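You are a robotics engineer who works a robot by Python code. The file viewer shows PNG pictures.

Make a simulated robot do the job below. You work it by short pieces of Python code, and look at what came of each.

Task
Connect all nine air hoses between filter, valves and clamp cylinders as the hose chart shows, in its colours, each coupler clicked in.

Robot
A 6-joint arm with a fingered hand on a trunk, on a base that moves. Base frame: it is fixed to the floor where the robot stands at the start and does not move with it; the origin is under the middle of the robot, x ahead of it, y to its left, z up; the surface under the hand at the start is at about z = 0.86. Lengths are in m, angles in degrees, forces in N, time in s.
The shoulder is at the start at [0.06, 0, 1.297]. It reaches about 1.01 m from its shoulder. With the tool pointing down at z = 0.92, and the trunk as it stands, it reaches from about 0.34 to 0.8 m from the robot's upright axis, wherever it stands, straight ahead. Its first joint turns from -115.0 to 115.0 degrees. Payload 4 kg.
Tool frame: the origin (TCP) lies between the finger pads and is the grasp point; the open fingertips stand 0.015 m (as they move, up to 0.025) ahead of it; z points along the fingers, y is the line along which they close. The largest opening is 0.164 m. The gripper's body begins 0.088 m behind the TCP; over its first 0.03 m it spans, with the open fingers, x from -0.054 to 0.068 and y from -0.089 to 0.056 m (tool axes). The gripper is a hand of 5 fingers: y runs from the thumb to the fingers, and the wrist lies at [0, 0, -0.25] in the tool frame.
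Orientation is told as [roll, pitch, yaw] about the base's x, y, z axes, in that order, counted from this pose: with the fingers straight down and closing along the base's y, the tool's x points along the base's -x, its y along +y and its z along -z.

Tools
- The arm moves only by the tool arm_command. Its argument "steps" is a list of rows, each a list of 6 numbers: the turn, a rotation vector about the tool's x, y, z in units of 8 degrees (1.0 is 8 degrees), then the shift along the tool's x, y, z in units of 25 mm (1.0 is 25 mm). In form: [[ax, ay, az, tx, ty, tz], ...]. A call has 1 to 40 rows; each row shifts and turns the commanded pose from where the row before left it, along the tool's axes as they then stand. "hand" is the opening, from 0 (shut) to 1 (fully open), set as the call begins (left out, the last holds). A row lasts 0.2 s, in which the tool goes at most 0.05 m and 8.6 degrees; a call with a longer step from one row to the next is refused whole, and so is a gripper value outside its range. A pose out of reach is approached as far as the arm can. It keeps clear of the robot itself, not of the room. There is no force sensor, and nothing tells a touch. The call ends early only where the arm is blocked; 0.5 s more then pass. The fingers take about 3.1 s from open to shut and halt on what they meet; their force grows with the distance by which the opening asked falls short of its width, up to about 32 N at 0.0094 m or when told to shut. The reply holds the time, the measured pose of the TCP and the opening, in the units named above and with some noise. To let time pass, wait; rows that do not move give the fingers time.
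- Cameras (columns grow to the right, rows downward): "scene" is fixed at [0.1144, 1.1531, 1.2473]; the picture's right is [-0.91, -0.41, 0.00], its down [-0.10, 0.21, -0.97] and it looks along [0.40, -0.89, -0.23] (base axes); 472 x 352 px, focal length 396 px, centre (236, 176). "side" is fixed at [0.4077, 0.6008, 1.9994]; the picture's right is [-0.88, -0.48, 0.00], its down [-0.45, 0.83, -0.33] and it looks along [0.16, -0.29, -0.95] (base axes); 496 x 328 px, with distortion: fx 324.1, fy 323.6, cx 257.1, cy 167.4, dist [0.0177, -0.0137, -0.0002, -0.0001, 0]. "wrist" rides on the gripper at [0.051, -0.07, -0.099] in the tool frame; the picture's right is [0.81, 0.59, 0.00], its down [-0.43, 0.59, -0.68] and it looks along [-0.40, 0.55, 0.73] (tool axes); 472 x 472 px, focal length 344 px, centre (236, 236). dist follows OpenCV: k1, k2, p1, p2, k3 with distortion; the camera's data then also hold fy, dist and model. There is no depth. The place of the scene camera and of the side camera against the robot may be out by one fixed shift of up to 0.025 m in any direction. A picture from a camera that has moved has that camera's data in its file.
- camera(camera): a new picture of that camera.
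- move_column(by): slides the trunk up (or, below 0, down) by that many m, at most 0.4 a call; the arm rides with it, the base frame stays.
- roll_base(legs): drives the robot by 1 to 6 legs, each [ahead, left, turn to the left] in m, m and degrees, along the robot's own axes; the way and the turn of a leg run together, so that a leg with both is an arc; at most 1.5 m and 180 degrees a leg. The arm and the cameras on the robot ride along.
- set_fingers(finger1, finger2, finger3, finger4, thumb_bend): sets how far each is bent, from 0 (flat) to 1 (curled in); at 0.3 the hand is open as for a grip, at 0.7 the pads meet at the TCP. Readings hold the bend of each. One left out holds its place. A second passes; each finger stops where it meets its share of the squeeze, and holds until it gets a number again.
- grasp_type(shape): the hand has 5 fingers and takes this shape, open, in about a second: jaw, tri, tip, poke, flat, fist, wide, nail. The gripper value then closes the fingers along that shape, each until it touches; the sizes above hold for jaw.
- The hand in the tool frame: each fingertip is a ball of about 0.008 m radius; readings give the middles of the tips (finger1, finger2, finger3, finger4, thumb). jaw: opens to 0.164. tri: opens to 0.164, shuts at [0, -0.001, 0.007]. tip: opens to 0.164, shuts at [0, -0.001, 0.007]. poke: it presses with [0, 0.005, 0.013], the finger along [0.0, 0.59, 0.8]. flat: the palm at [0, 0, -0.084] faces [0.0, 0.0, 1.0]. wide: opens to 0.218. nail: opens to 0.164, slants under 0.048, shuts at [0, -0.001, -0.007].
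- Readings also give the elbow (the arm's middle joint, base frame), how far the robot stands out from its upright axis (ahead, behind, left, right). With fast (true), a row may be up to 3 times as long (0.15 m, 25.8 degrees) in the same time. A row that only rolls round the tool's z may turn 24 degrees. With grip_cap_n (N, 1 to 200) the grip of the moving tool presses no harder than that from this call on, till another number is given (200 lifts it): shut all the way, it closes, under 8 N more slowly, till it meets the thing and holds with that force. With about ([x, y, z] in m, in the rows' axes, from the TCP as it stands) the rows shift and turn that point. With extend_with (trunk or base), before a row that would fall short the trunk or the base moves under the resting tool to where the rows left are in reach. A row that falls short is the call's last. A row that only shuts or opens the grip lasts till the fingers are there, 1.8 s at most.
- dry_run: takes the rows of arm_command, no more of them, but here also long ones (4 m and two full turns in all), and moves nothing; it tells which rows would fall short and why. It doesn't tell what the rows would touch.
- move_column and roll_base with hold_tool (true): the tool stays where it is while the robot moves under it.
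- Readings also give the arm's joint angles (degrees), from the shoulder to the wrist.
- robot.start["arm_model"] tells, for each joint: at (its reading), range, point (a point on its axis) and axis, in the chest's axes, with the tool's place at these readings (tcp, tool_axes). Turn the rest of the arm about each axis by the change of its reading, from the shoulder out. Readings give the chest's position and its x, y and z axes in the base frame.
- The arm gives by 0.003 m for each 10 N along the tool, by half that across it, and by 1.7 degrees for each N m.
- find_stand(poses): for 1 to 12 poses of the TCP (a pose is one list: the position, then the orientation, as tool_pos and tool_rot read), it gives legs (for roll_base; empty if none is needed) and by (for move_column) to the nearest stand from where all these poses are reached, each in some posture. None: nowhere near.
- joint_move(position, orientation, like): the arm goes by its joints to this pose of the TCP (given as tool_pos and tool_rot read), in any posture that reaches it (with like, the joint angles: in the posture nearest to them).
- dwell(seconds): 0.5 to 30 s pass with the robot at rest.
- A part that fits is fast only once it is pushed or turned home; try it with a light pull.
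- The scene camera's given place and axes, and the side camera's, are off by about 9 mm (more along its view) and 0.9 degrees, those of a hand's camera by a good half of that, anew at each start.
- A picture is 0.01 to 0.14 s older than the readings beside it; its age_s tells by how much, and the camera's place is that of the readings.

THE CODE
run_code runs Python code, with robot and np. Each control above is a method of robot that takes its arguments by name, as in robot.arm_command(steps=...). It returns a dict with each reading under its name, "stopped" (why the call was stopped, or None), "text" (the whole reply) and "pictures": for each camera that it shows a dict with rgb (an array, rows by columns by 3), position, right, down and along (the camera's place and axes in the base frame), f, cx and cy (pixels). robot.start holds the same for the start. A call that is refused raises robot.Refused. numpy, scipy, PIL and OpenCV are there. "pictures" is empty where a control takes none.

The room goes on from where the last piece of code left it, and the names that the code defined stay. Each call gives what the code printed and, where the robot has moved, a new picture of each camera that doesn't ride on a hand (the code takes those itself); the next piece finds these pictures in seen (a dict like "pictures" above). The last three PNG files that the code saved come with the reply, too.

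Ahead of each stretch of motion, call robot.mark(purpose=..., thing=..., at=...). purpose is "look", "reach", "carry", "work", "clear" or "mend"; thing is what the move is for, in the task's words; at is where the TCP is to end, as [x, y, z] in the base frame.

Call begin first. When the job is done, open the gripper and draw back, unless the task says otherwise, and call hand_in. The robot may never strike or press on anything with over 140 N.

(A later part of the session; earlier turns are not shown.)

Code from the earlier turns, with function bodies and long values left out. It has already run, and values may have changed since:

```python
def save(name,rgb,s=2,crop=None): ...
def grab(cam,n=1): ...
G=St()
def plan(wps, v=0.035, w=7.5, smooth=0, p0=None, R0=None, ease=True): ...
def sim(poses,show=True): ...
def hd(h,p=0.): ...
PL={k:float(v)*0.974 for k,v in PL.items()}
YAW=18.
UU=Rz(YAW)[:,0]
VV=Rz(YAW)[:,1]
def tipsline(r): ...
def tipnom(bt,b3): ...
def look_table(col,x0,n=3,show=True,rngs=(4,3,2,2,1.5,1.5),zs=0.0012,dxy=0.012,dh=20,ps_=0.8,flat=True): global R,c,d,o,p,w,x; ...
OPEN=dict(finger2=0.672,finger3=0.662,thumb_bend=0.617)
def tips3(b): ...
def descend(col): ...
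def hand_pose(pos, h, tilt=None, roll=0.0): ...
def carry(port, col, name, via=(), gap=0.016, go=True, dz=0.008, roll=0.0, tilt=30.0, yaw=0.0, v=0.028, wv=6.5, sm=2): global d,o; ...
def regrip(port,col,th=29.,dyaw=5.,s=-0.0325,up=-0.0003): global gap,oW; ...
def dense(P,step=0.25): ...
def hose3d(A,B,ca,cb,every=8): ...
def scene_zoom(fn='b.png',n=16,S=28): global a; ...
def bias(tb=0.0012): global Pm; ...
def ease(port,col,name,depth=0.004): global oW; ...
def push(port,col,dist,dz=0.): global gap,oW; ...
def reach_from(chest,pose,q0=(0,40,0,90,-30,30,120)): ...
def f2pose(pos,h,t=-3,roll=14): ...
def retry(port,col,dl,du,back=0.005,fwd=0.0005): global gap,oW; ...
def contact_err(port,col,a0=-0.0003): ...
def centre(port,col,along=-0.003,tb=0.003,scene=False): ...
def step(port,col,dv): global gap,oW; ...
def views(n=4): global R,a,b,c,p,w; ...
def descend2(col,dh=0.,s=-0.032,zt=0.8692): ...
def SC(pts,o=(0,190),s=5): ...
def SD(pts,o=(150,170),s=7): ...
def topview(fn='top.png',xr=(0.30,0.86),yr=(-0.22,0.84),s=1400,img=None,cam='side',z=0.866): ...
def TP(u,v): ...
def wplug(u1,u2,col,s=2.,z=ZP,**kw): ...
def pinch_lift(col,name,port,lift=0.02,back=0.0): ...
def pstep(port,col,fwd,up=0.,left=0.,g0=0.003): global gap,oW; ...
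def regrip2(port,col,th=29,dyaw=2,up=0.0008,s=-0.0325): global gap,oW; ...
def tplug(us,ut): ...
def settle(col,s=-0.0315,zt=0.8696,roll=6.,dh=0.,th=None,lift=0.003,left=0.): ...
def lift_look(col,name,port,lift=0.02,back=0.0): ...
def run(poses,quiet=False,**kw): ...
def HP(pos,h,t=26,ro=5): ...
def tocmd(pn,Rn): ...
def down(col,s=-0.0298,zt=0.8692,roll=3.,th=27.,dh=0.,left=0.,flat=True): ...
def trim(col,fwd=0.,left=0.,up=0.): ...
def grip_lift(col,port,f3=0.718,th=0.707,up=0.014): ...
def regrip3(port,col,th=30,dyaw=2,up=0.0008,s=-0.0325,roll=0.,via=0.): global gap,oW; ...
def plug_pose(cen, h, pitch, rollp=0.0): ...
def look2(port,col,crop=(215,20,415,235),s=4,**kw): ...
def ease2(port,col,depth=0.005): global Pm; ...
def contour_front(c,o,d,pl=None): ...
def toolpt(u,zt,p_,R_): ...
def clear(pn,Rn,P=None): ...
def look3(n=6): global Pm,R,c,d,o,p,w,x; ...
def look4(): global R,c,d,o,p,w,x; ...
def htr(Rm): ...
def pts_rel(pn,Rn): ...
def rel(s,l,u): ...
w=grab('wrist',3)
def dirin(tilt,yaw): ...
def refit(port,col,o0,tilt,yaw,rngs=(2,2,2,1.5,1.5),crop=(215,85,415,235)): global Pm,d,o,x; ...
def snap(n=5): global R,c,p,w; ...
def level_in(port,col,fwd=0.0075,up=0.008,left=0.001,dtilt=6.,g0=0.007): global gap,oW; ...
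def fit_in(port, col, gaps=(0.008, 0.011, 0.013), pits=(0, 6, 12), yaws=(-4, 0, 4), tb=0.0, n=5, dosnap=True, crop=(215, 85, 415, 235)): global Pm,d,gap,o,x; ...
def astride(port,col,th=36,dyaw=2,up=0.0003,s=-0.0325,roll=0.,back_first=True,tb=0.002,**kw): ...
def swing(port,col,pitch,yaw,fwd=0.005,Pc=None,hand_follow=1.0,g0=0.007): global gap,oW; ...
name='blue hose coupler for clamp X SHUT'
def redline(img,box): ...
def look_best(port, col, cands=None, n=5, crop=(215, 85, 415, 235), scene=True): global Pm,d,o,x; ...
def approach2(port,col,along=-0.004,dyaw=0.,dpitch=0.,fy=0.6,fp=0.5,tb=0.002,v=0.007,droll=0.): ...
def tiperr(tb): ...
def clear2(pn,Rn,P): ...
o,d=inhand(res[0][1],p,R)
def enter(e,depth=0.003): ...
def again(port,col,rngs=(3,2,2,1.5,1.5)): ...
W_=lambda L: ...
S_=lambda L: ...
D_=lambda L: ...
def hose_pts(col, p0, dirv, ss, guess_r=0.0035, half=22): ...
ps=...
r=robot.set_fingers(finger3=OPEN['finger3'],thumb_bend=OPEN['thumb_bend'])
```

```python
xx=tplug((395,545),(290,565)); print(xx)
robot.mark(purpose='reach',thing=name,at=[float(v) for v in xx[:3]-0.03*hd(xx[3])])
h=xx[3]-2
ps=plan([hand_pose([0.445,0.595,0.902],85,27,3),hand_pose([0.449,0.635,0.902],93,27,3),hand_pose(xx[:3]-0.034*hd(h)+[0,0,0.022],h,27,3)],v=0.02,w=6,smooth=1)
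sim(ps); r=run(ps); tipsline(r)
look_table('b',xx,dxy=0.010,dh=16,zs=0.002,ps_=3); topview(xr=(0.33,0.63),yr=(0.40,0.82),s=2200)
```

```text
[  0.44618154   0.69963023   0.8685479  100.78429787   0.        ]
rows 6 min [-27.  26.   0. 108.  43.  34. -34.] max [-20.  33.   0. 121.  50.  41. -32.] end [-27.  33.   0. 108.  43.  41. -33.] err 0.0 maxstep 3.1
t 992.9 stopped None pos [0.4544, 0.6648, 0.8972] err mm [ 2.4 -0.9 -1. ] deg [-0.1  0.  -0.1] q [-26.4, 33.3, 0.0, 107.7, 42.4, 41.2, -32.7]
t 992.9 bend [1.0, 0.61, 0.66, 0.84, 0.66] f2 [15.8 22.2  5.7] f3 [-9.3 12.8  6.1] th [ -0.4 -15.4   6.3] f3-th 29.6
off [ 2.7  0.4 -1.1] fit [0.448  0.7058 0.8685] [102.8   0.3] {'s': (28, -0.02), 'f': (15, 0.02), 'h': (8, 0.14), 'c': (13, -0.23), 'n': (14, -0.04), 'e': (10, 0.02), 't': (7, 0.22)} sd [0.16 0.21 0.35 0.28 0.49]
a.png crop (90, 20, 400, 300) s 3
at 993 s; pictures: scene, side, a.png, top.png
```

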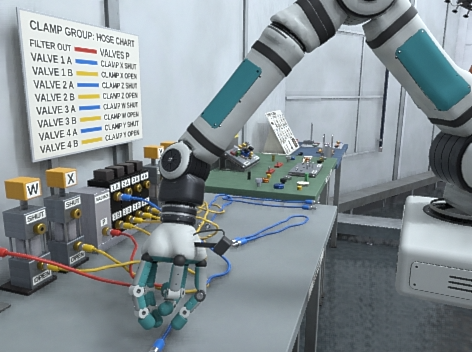

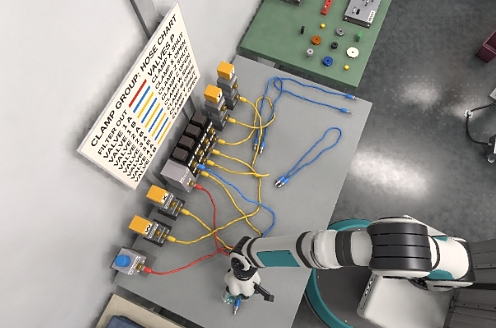

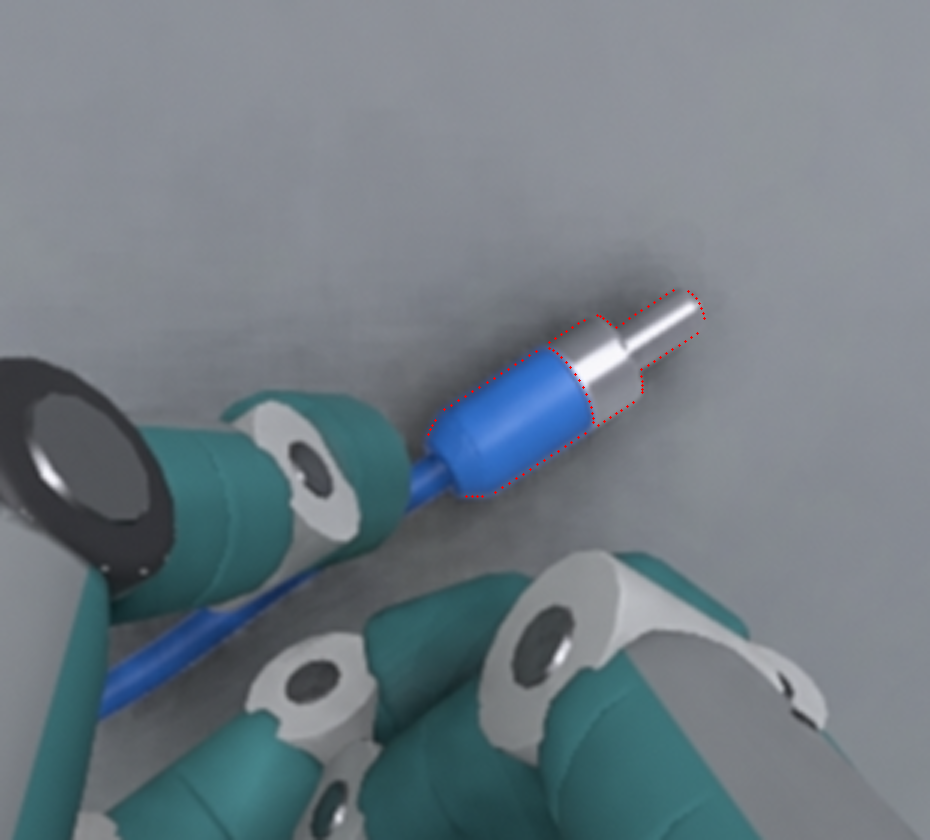

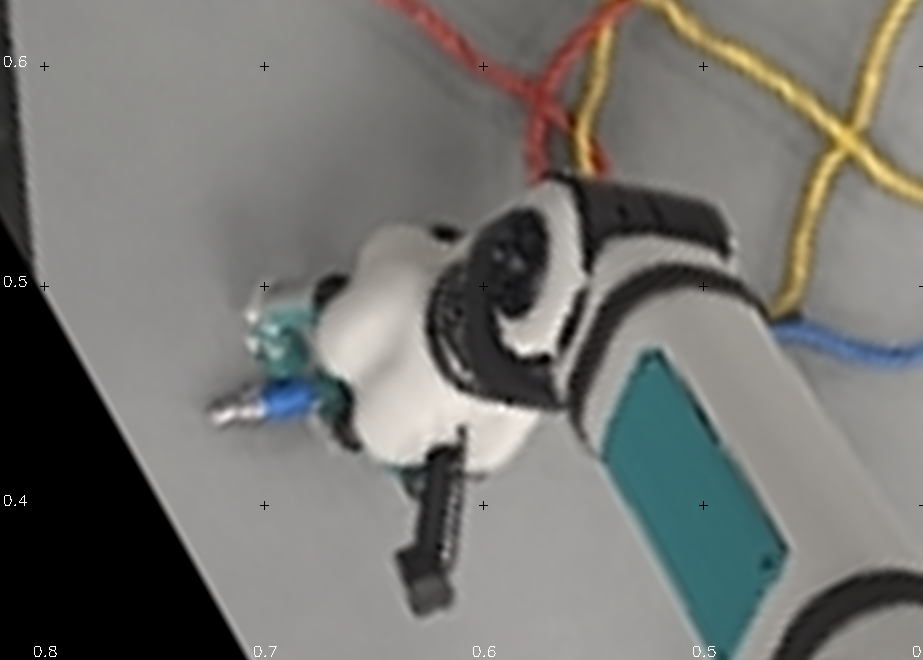

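```python
down('b',s=-0.0297,zt=0.8694,roll=3)
```

```text
t 994.5 stopped None pos [0.4557, 0.6746, 0.8774] err mm [ 3.2 -1.5 -0.8] deg [-0.   0.1 -0.3] q [-27.0, 37.0, 0.0, 104.8, 42.8, 42.0, -36.2]
t 994.5 bend [1.0, 0.61, 0.67, 0.84, 0.66] f2 [15.8 22.2  5.7] f3 [-8.8 12.6  5.8] th [ -0.4 -15.4   6.3] f3-th 29.2
off [ 2.9  0.2 -0.8] fit [0.4474 0.7058 0.8676] [102.4  -0.4] {'s': (28, -0.08), 'f': (15, 0.1), 'h': (8, 0.14), 'c': (14, -0.21), 'n': (16, -0.03), 'e': (10, -0.09), 't': (7, 0.08)} sd [0.14 0.18 0.28 0.25 0.39]
a.png crop (90, 20, 400, 300) s 3
[[-31.8, -15.7, 1.6], [-32.3, 13.5, 2.4]] [[-32.0, -15.7, 0.2], [-31.5, 13.0, 2.0]] z 0.8697
at 994 s; pictures: scene, side, a.png
```

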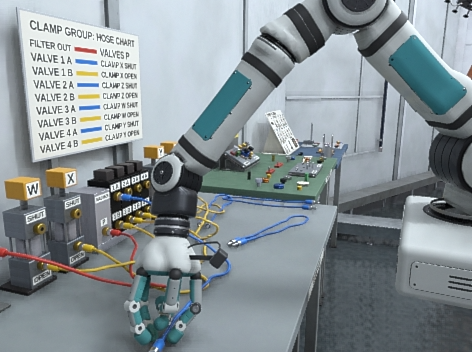

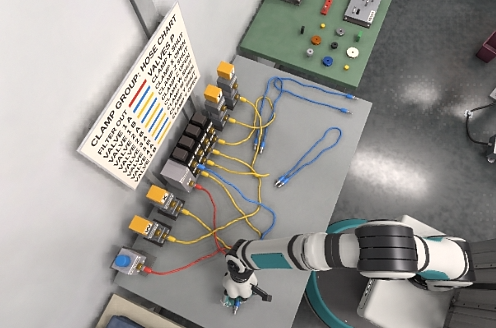

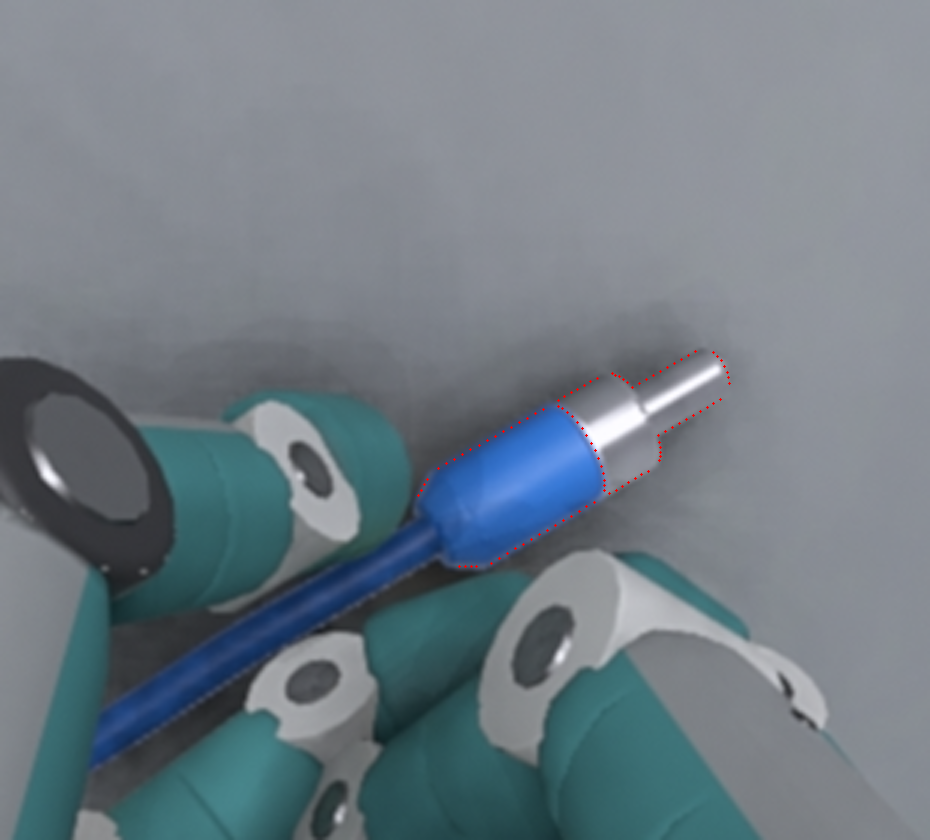

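```python
trim('b',fwd=0.0016,left=0.0008,up=0.0)
```

```text
t 995.2 stopped None pos [0.456, 0.676, 0.8786] err mm [ 4.7 -1.5  0.4] deg [ 0.   0.  -0.3] q [-27.3, 36.8, 0.0, 105.0, 42.8, 41.8, -36.0]
t 995.2 bend [1.0, 0.61, 0.66, 0.84, 0.66] f2 [15.8 22.2  5.7] f3 [-9.1 12.6  7.3] th [ -0.4 -15.4   6.3] f3-th 29.3
off [ 4.  -1.3  0.2] fit [0.4484 0.7049 0.8676] [103.    0.6] {'s': (28, -0.08), 'f': (15, 0.04), 'h': (5, 0.56), 'c': (12, -0.18), 'n': (15, 0.01), 'e': (10, -0.0), 't': (6, -0.02)} sd [0.18 0.23 0.36 0.28 0.44]
a.png crop (90, 20, 400, 300) s 3
[[-30.5, -14.7, 1.6], [-31.1, 14.5, 3.9]] [[-31.1, -14.6, 1.7], [-30.3, 14.1, 3.5]] z 0.8707
at 995 s; pictures: scene, side, a.png
```

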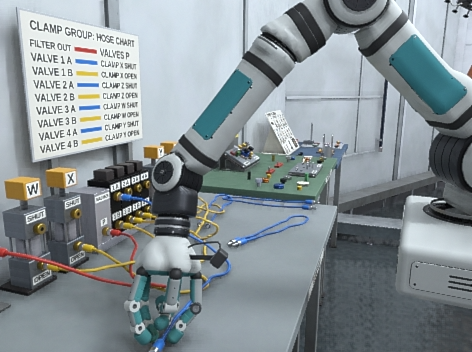

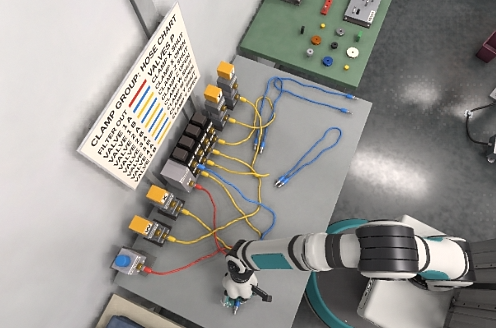

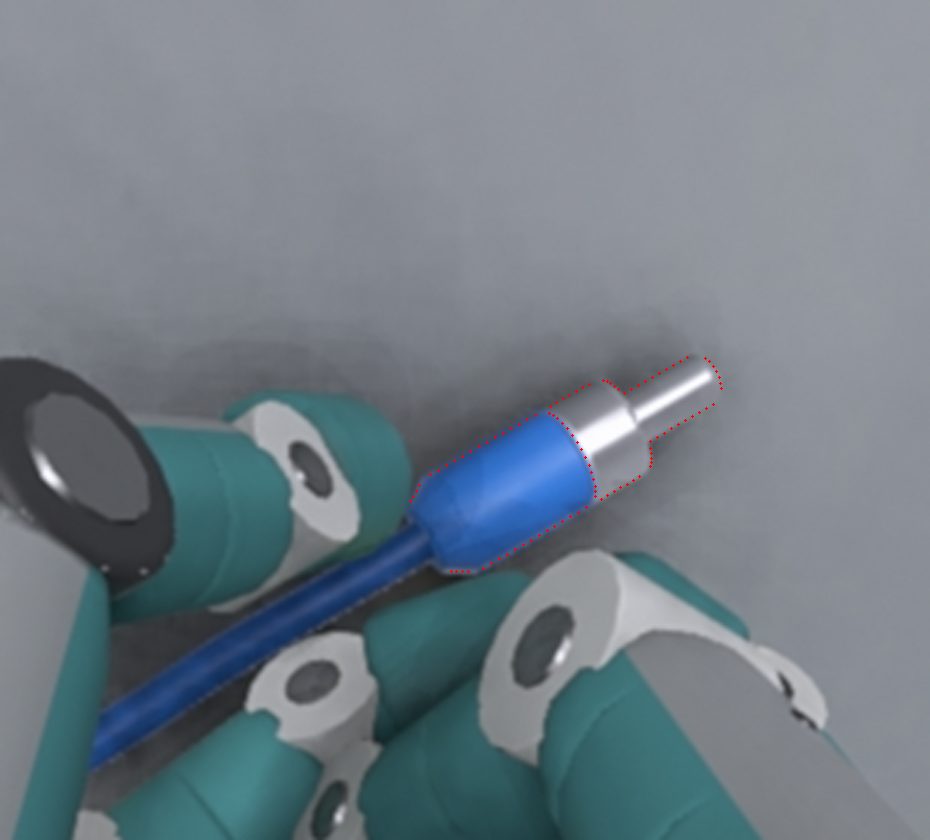

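```python
grip_lift('b','XS')
```

```text
t 996.5 bend [1.0, 0.61, 0.7, 0.84, 0.7] f2 [15.8 22.2  5.7] f3 [-5.9  5.9  7.1] th [ 0.3 -9.9  6.2] f3-th 17.0
t 997.6 stopped None pos [0.4539, 0.676, 0.892] err mm [ 2.6 -1.5 -0.2] deg [ 0.   0.  -0.3] q [-27.3, 35.3, 0.0, 105.2, 41.9, 42.8, -34.7]
t 997.6 bend [1.0, 0.61, 0.69, 0.84, 0.7] f2 [15.8 22.2  5.7] f3 [-6.3  4.7  8.5] th [  0.4 -11.8   8. ] f3-th 17.8
costs [(41.1, np.float64(-6.9)), (41.3, np.float64(-6.9)), (41.4, np.float64(-6.9)), (41.5, np.float64(-6.9)), (42.2, np.float64(-6.9))] fit [0.4455 0.7055 0.8771] [102.9  -6.9] {'s': (26, -0.17), 'f': (15, 0.03), 'h': (4, 0.17), 'c': (14, -0.11), 'n': (20, 0.45), 'e': (10, -0.11), 't': (6, -0.02)} sd [0.18 0.22 0.37 0.23 0.33]
inhand [18.9  4.7 26.3] tilt 34.1 yaw -0.1
f2 s -9.5 left -17.6 up 18.4 (25.5); f3 s -29.8 left -7.8 up 1.3 (7.9); th s -29.1 left 9.9 up 2.4 (10.2);
at 998 s; pictures: scene, side, a.png, c.png
```

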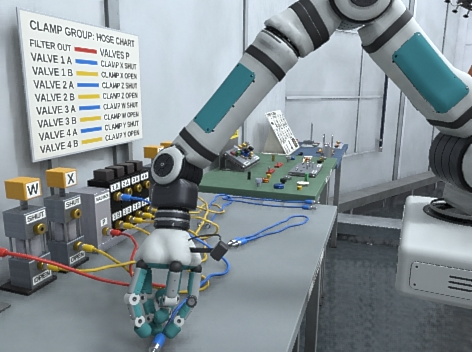

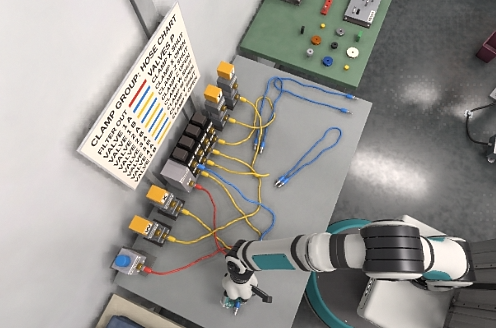

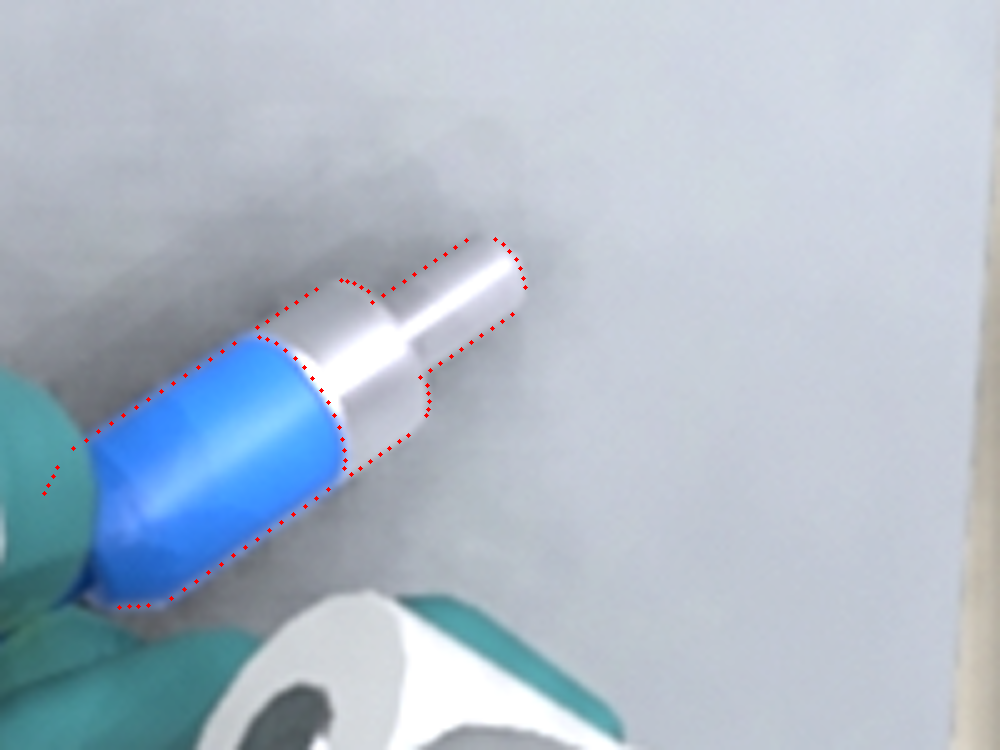

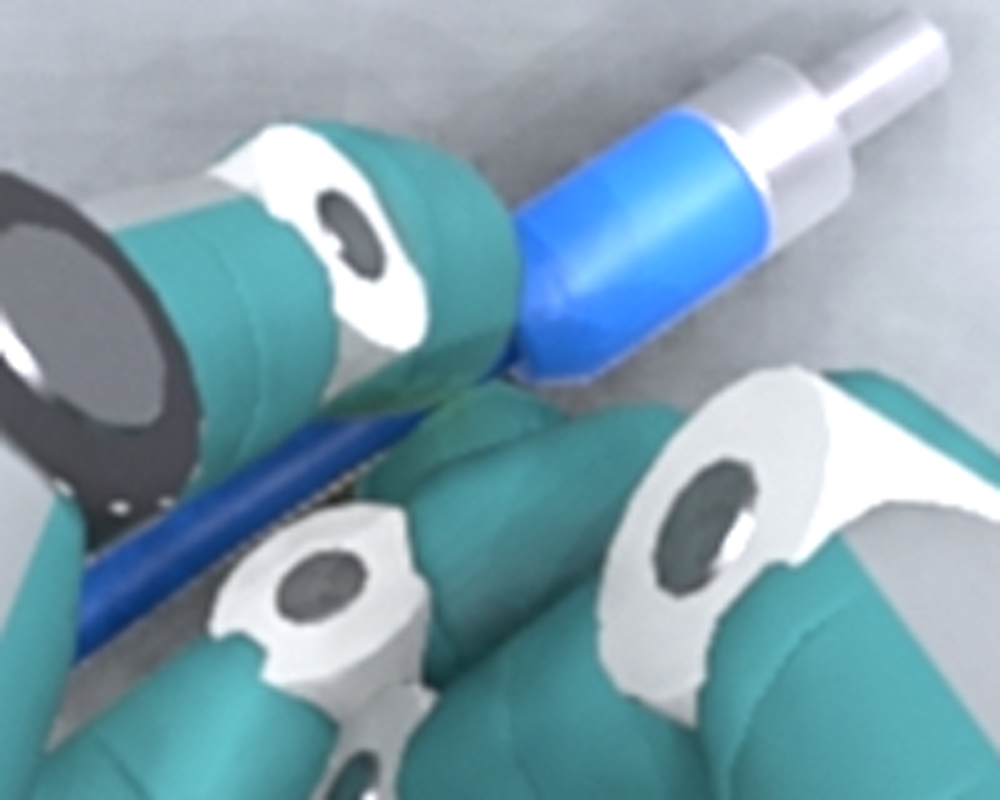

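```python
T=np.array(G.last['fingertips']); Mt=(T[2]+T[4])/2
ax0=o+(-0.0295)*d; print(Mt*1e3,ax0*1e3)
for b2 in (0.63,0.64,0.65,0.66,0.67,0.68):
    t2=tipnom(0.6,b2)[1]*[-1,1,1]+[0,0.0008,-0.001]
    out=[]
    for tl in (34,30,26,22,18,14,10):
        dd=dirin(tl,0); up=np.cross(dd,-VV); up/=np.linalg.norm(up); lf=np.cross(up,dd); v=t2-ax0; s=v@dd; vp=v-s*dd
        out.append('%d: s%.0f l%.1f u%.1f (%.1f)'%(tl,s*1e3-29.5,vp@lf*1e3,vp@up*1e3,np.linalg.norm(vp)*1e3))
    print(b2,' | '.join(out))
```

```text
[-2.95 -3.55  8.25] [-4.30635975 -2.89311264  9.73678009]
0.63 34: s-12 l-14.9 u16.2 (22.0) | 30: s-11 l-14.9 u15.0 (21.1) | 26: s-10 l-14.9 u13.6 (20.2) | 22: s-9 l-14.9 u12.3 (19.3) | 18: s-8 l-14.9 u10.8 (18.4) | 14: s-8 l-14.9 u9.3 (17.6) | 10: s-7 l-14.9 u7.8 (16.8)
0.64 34: s-14 l-13.7 u15.3 (20.5) | 30: s-12 l-13.7 u14.1 (19.7) | 26: s-12 l-13.7 u12.9 (18.8) | 22: s-11 l-13.7 u11.6 (18.0) | 18: s-10 l-13.7 u10.3 (17.1) | 14: s-9 l-13.7 u8.9 (16.3) | 10: s-9 l-13.7 u7.5 (15.6)
0.65 34: s-15 l-12.5 u14.4 (19.0) | 30: s-14 l-12.5 u13.3 (18.2) | 26: s-13 l-12.5 u12.2 (17.4) | 22: s-12 l-12.5 u11.0 (16.6) | 18: s-11 l-12.5 u9.8 (15.8) | 14: s-11 l-12.5 u8.5 (15.1) | 10: s-10 l-12.5 u7.2 (14.4)
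0.66 34: s-16 l-11.2 u13.4 (17.5) | 30: s-15 l-11.2 u12.5 (16.8) | 26: s-15 l-11.2 u11.5 (16.0) | 22: s-14 l-11.2 u10.4 (15.3) | 18: s-13 l-11.2 u9.3 (14.6) | 14: s-12 l-11.2 u8.1 (13.8) | 10: s-12 l-11.2 u6.9 (13.2)
0.67 34: s-18 l-10.0 u12.5 (16.0) | 30: s-17 l-10.0 u11.6 (15.4) | 26: s-16 l-10.0 u10.7 (14.7) | 22: s-15 l-10.0 u9.8 (14.0) | 18: s-15 l-10.0 u8.8 (13.3) | 14: s-14 l-10.0 u7.7 (12.6) | 10: s-14 l-10.0 u6.6 (12.0)
0.68 34: s-19 l-8.8 u11.6 (14.5) | 30: s-18 l-8.8 u10.8 (13.9) | 26: s-18 l-8.8 u10.0 (13.3) | 22: s-17 l-8.8 u9.1 (12.7) | 18: s-16 l-8.8 u8.2 (12.0) | 14: s-16 l-8.8 u7.3 (11.4) | 10: s-15 l-8.8 u6.3 (10.8)
at 998 s; pictures: none, as the robot has not moved
```

```python
r=robot.set_fingers(finger2=0.662); G.last=r; tipsline(r)
def again0(col):
    oo=o*1e3; t_=np.degrees(np.arctan2(d[2],d@UU)); y_=np.degrees(np.arcsin(-d@VV)); snap(); refit(None,col,oo,t_,y_,rngs=(3,2,2,1.5,1.5),crop=(170,90,370,260))
again0('b')
```

```text
t 998.5 bend [1.0, 0.65, 0.69, 0.84, 0.7] f2 [10.3 13.1  6.9] f3 [-6.3  4.7  8.5] th [  0.4 -11.8   8. ] f3-th 17.8
fit [0.4455 0.7055 0.8767] [102.9  -6.8] {'s': (26, -0.08), 'f': (15, 0.02), 'h': (4, 0.14), 'c': (14, -0.11), 'n': (20, 0.36), 'e': (10, -0.02), 't': (7, 0.02)} sd [0.18 0.23 0.37 0.24 0.33]
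inhand [18.8  4.8 26.5] tilt 34.0 yaw 0.0 cost 39.6
f2 s -15.6 left -10.6 up 13.1 (16.8); f3 s -29.9 left -7.7 up 1.5 (7.8); th s -29.1 left 10.1 up 2.6 (10.4); 
a.png crop (170, 90, 370, 260) s 6
at 999 s; pictures: scene, side, a.png
```

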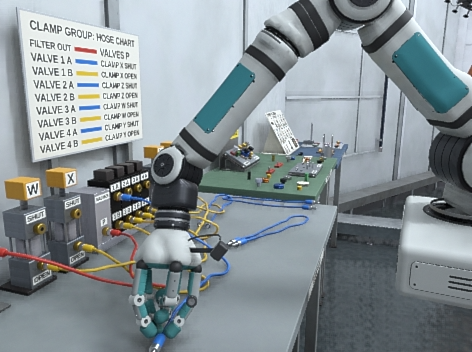

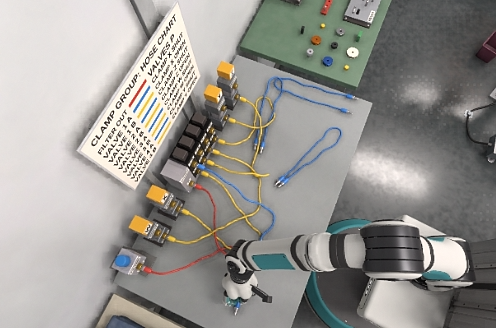

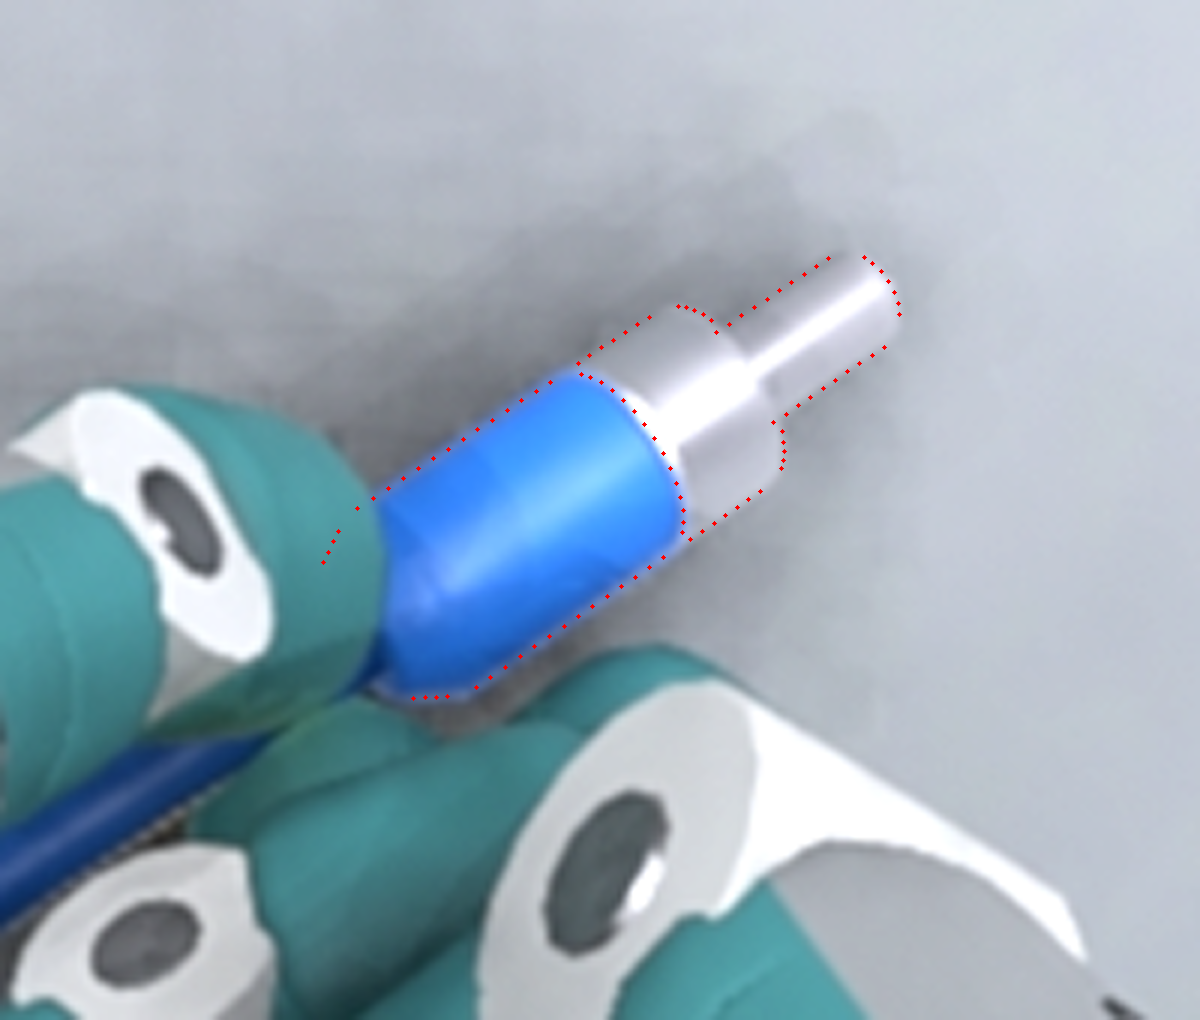

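```python
ps=carry('XS','b',name,via=[([0.462,0.672,0.93],99,27,0),([0.505,0.66,0.975],82,27,-5),([0.59,0.61,0.998],48,26,-10),([0.655,0.545,0.998],16,25,-12)],gap=0.018,tilt=25,yaw=4,roll=-12,v=0.02,wv=4.5,go=False)
print(ps[-1][0],len(ps))
```

```text
rows 29 min [-28.  22.   0.  83. -30.  24. -34.] max [-23.  39.   0. 109.  42.  43. 111.] end [-23.  39.   0.  83. -29.  43. 110.] err 0.0 maxstep 9.3
[[  0.452   0.677   0.897 101.063]
 [  0.468   0.67    0.943  96.869]
 [  0.499   0.661   0.976  86.3  ]
 [  0.531   0.644   0.99   74.379]
 [  0.564   0.625   0.999  62.206]
 [  0.595   0.604   1.005  49.867]
 [  0.622   0.578   1.006  36.993]
 [  0.649   0.552   1.005  24.15 ]
 [  0.673   0.529   1.002  11.201]
 [  0.696   0.524   0.993   7.038]]
[0.69790451 0.52408661 0.99198342] 29
at 999 s; pictures: none, as the robot has not moved
```

```python
r=run(ps); tipsline(r); look_best('XS','b'); e=tiperr(0.002)
```

```text
t 1004.8 stopped None pos [0.702, 0.5235, 0.9919] err mm [ 4.1 -0.6 -0.1] deg [ 0.4 -0.   0.2] q [-22.7, 38.3, 0.0, 82.8, -28.7, 42.2, 109.2]
t 1004.8 bend [1.0, 0.66, 0.69, 0.84, 0.71] f2 [ 9.4 12.8  7.1] f3 [-4.6  6.3  8. ] th [-0.8 -4.8  3.8] f3-th 12.5
costs [(118, -4), (118, -4), (120, -11), (120, 7), (122, 9), (123, 6)]
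fit [0.741  0.5156 0.9676] [31.3 -3.4] {'s': (0, None), 'f': (0, None), 'h': (0, None), 'c': (10, -0.19), 'n': (4, -0.18), 'e': (10, -0.03), 't': (3, 0.29)} sd [0.99 1.28 1.45 1.86 1.63]
inhand [22.1 11.7 39.4] tilt 22.4 yaw 29.6 cost 117.2
f2 s -22.6 left 7.1 up 25.4 (26.4); f3 s -33.7 left 15.5 up 18.7 (24.3); th s -29.2 left 26.5 up 22.7 (34.8); 
sock [0.7704 0.5286 0.985 ] d [-0.6  0.6  0.5] {'o': (12, 0.04), 'r': (14, 0.05), 'd': (24, 0.19)} sd [0.17 0.16 0.16]
tip-sock along,left,up mm [ -9.    0.3 -18.8] yaw 25.8 pitch -3.4
a.png crop (215, 85, 415, 235) s 6
vs map [ 0.6 -1.   0.5]
tip err with tb [ -7.9  -0.9 -20.2]
at 1005 s; pictures: scene, side, a.png, b.png
```

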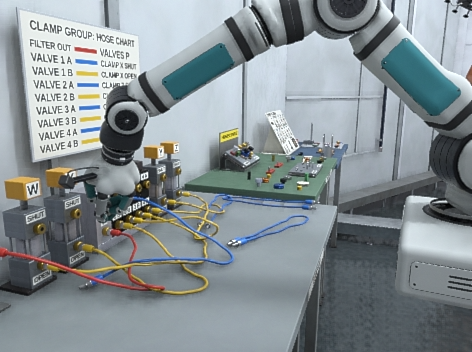

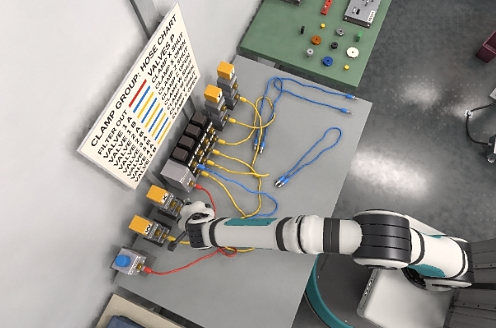

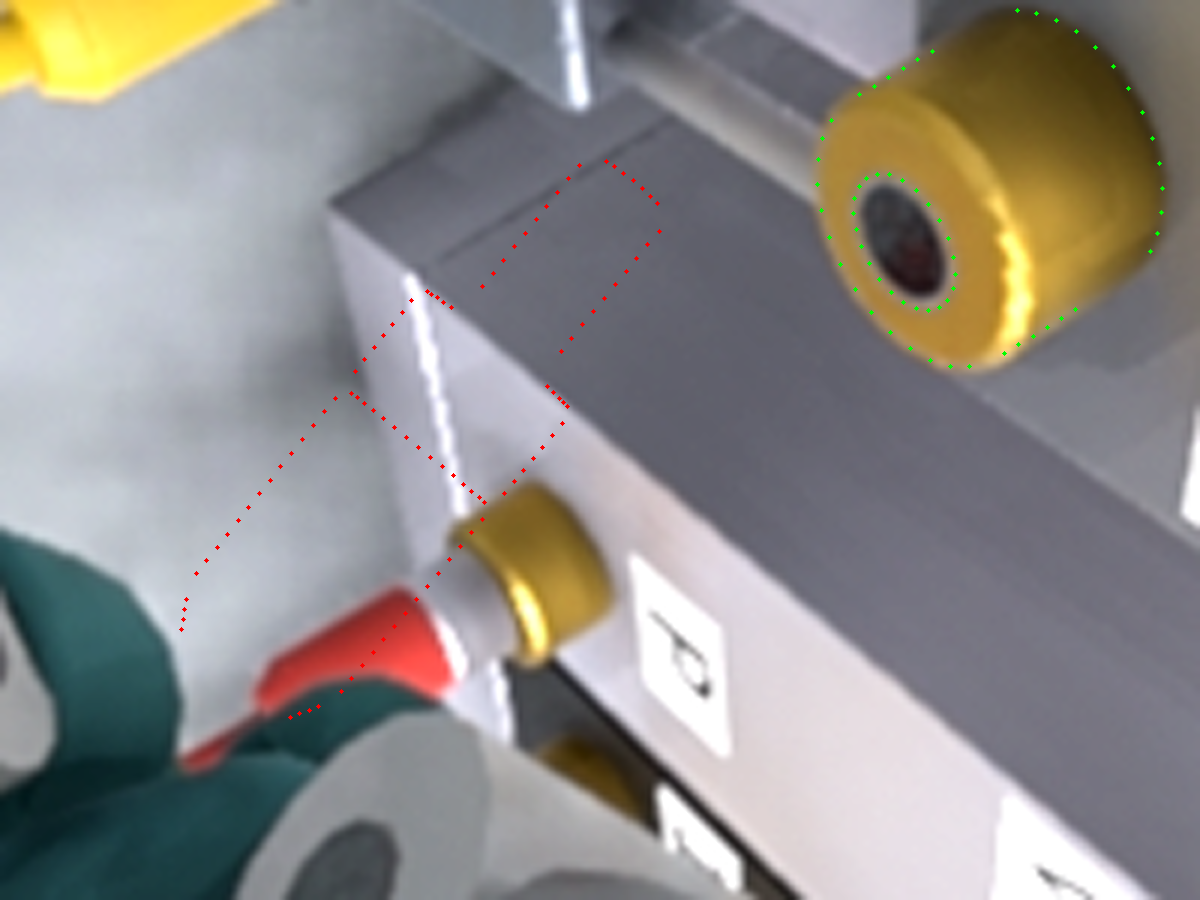

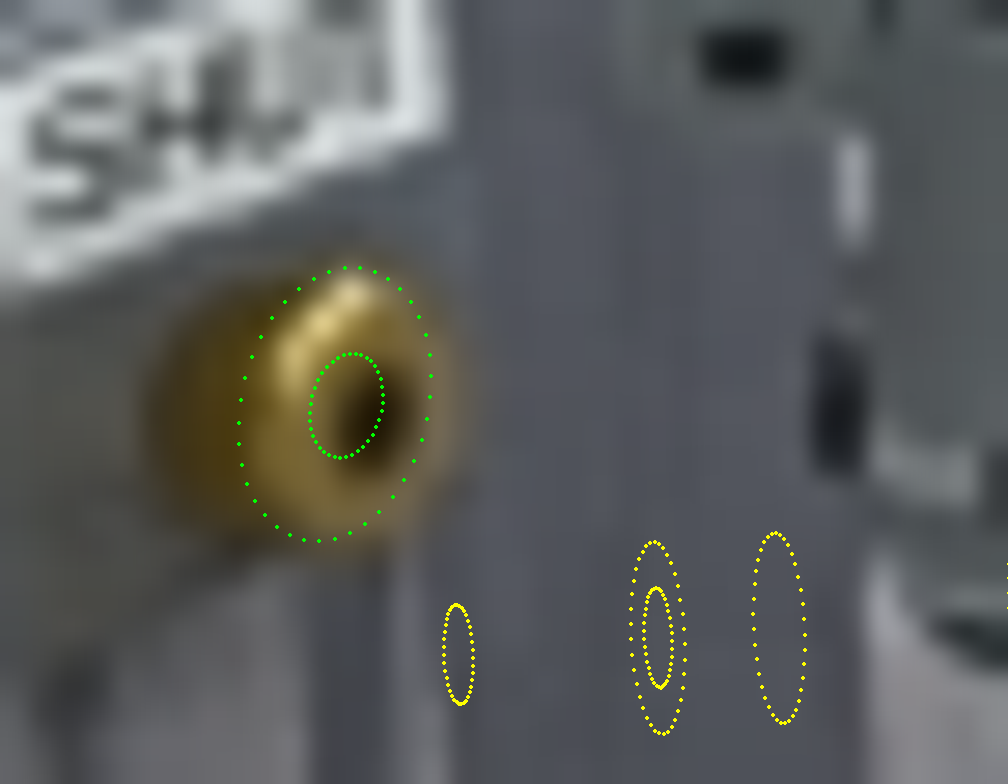

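```python
views()
import linecache
ks=[k for k in linecache.cache if not k.startswith('/')]
print(len(ks),ks[:5],ks[-3:])
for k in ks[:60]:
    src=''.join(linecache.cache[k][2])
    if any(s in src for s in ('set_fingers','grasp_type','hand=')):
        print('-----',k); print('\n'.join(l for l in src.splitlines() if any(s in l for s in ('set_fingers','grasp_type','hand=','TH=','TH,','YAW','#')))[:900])
```

```text
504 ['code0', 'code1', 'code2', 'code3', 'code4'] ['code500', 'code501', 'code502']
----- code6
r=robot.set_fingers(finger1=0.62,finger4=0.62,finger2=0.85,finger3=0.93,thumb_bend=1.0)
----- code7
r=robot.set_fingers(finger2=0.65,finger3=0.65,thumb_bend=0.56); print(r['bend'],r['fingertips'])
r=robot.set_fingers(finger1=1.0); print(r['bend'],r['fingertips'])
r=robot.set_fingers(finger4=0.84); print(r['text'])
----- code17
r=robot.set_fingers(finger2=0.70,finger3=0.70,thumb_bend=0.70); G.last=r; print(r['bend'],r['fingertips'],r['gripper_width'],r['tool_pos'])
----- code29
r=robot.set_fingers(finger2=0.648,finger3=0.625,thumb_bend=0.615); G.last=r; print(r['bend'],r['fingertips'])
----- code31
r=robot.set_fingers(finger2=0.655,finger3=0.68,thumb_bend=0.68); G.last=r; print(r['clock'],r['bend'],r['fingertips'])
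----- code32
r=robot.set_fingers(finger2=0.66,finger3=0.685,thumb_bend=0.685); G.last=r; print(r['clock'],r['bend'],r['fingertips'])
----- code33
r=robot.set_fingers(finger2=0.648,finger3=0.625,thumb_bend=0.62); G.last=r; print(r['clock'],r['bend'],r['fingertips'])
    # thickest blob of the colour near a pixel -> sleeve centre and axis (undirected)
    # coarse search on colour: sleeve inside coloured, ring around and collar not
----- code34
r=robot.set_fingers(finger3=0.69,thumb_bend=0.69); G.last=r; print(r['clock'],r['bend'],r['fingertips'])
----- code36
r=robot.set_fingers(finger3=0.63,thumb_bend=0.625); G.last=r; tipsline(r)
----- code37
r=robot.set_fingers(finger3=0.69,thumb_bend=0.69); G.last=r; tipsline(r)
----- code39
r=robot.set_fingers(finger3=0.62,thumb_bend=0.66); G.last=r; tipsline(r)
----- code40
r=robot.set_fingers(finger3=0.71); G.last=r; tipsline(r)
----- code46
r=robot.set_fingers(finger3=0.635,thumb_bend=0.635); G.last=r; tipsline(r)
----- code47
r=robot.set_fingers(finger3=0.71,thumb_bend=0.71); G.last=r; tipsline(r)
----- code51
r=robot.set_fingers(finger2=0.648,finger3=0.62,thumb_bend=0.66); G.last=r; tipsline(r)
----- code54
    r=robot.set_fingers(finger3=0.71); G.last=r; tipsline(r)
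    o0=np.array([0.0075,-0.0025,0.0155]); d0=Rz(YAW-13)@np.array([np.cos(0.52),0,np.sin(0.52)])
at 1005 s; pictures: a.png, b.png, c.png
```

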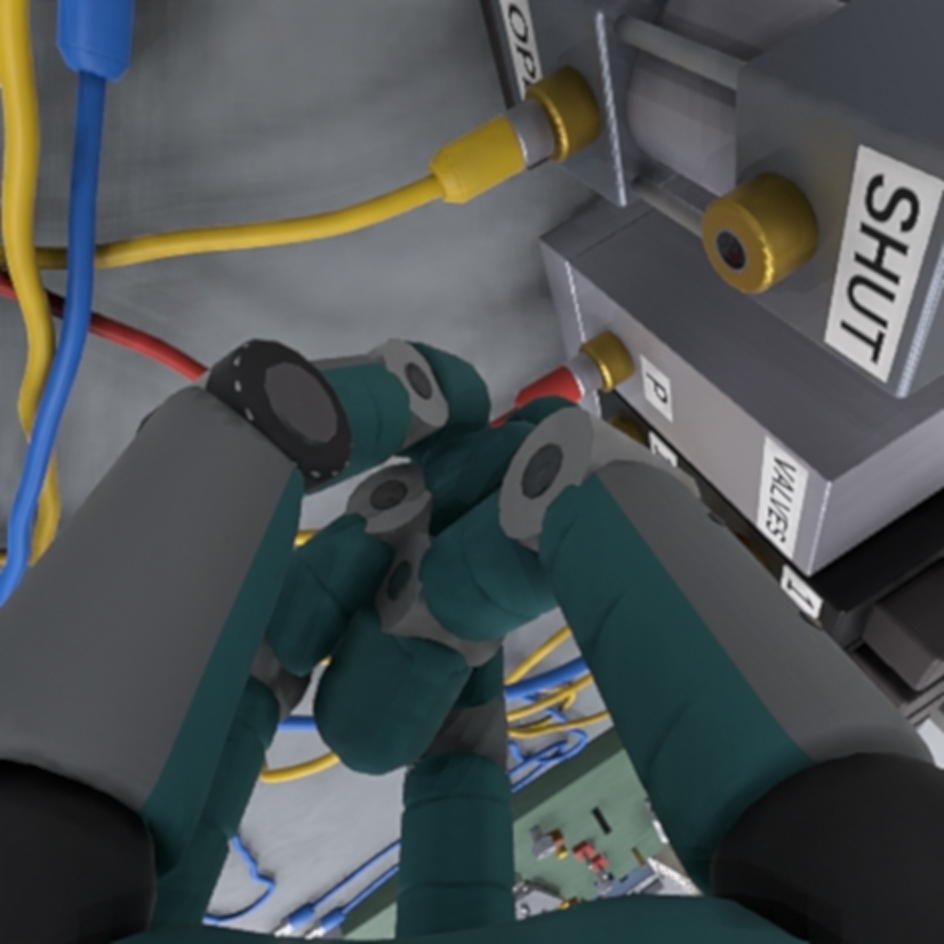

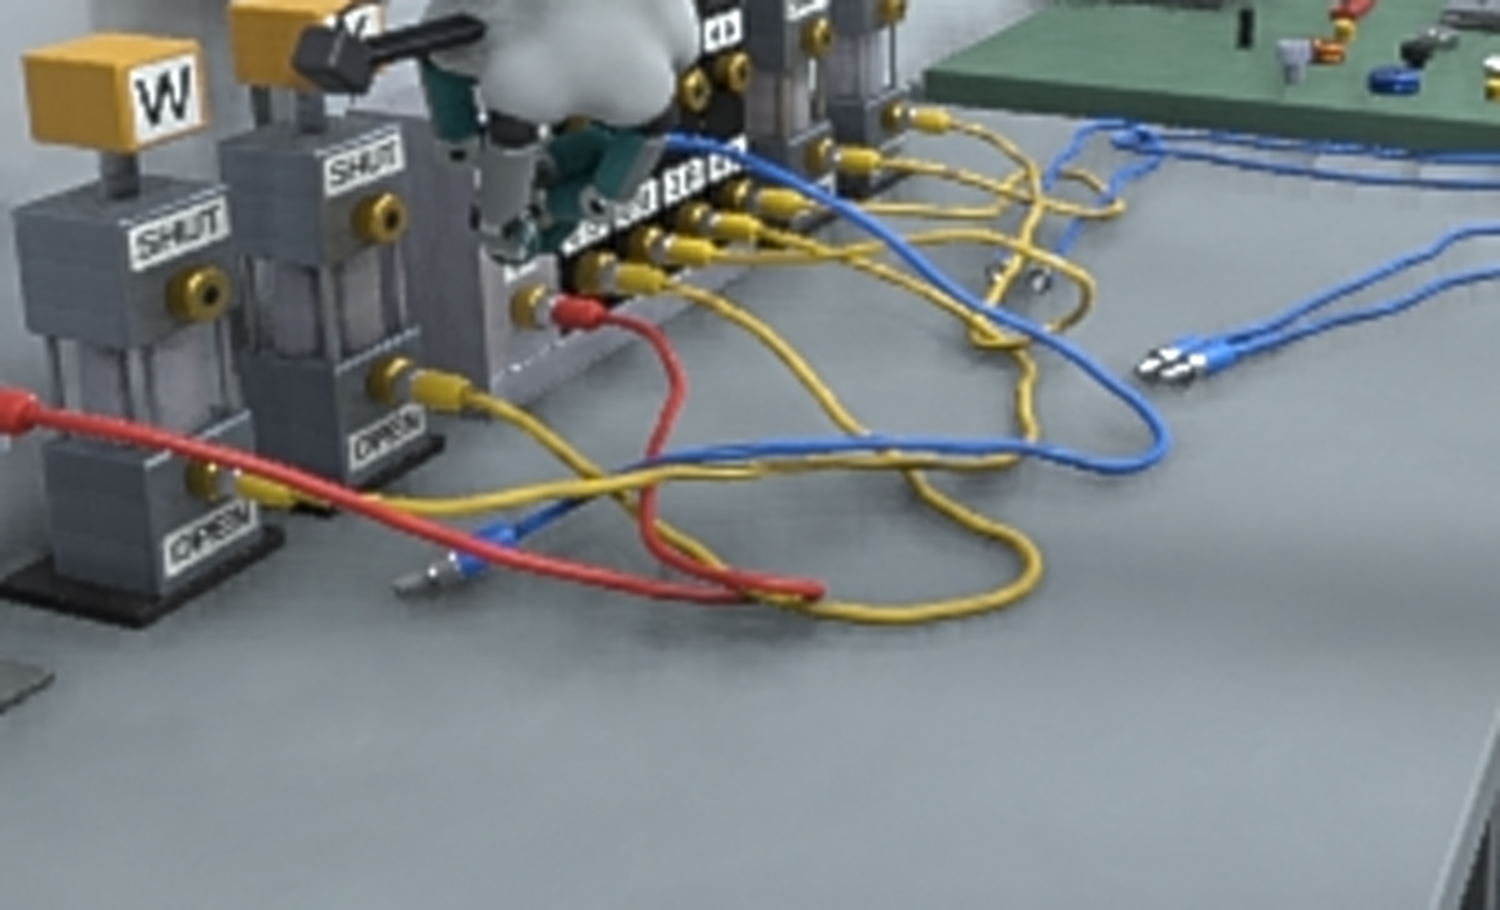

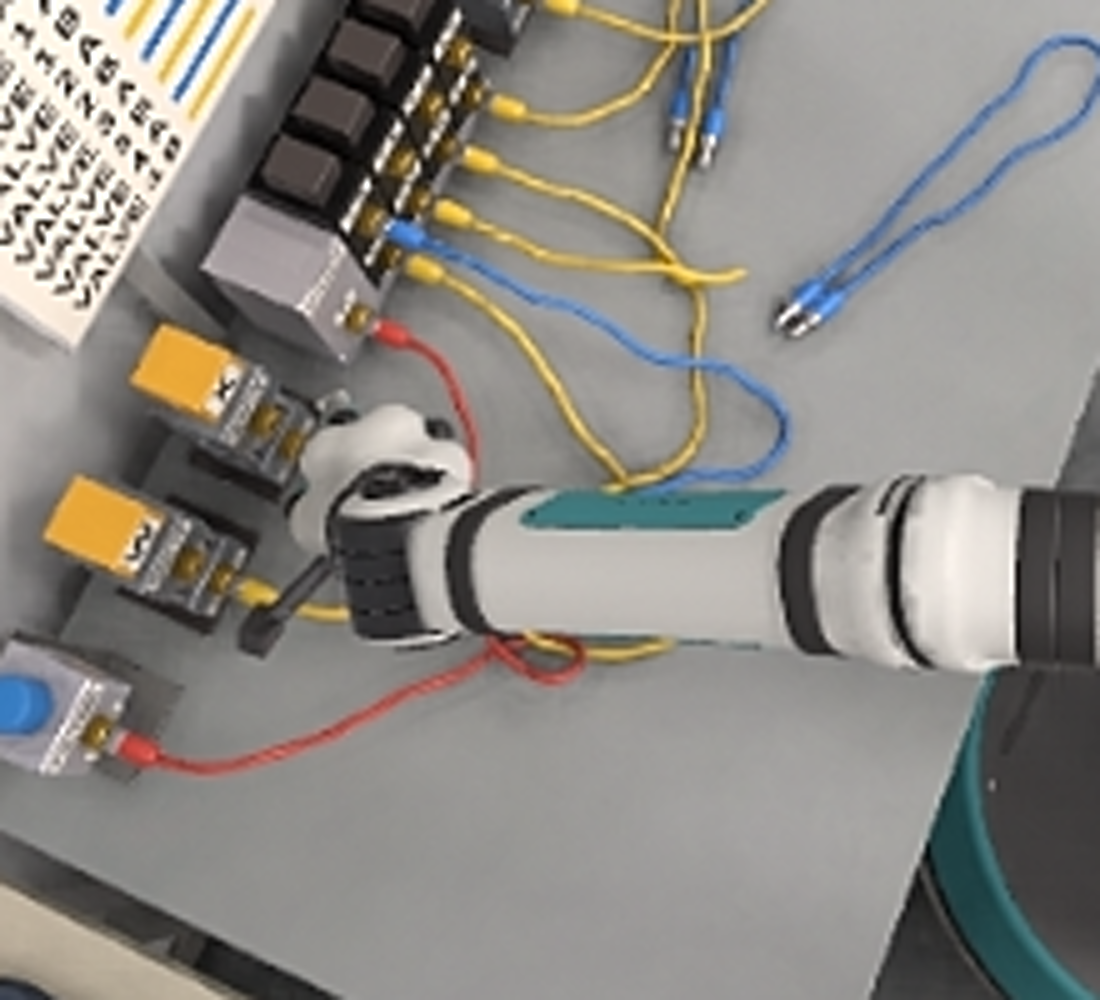

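```python
a=grab('scene',12); save('b.png',a['rgb'],9,(70,235,240,305)); save('a.png',w['rgb'],4,(0,0,140,330))
```

```text
at 1005 s; pictures: b.png, a.png
```

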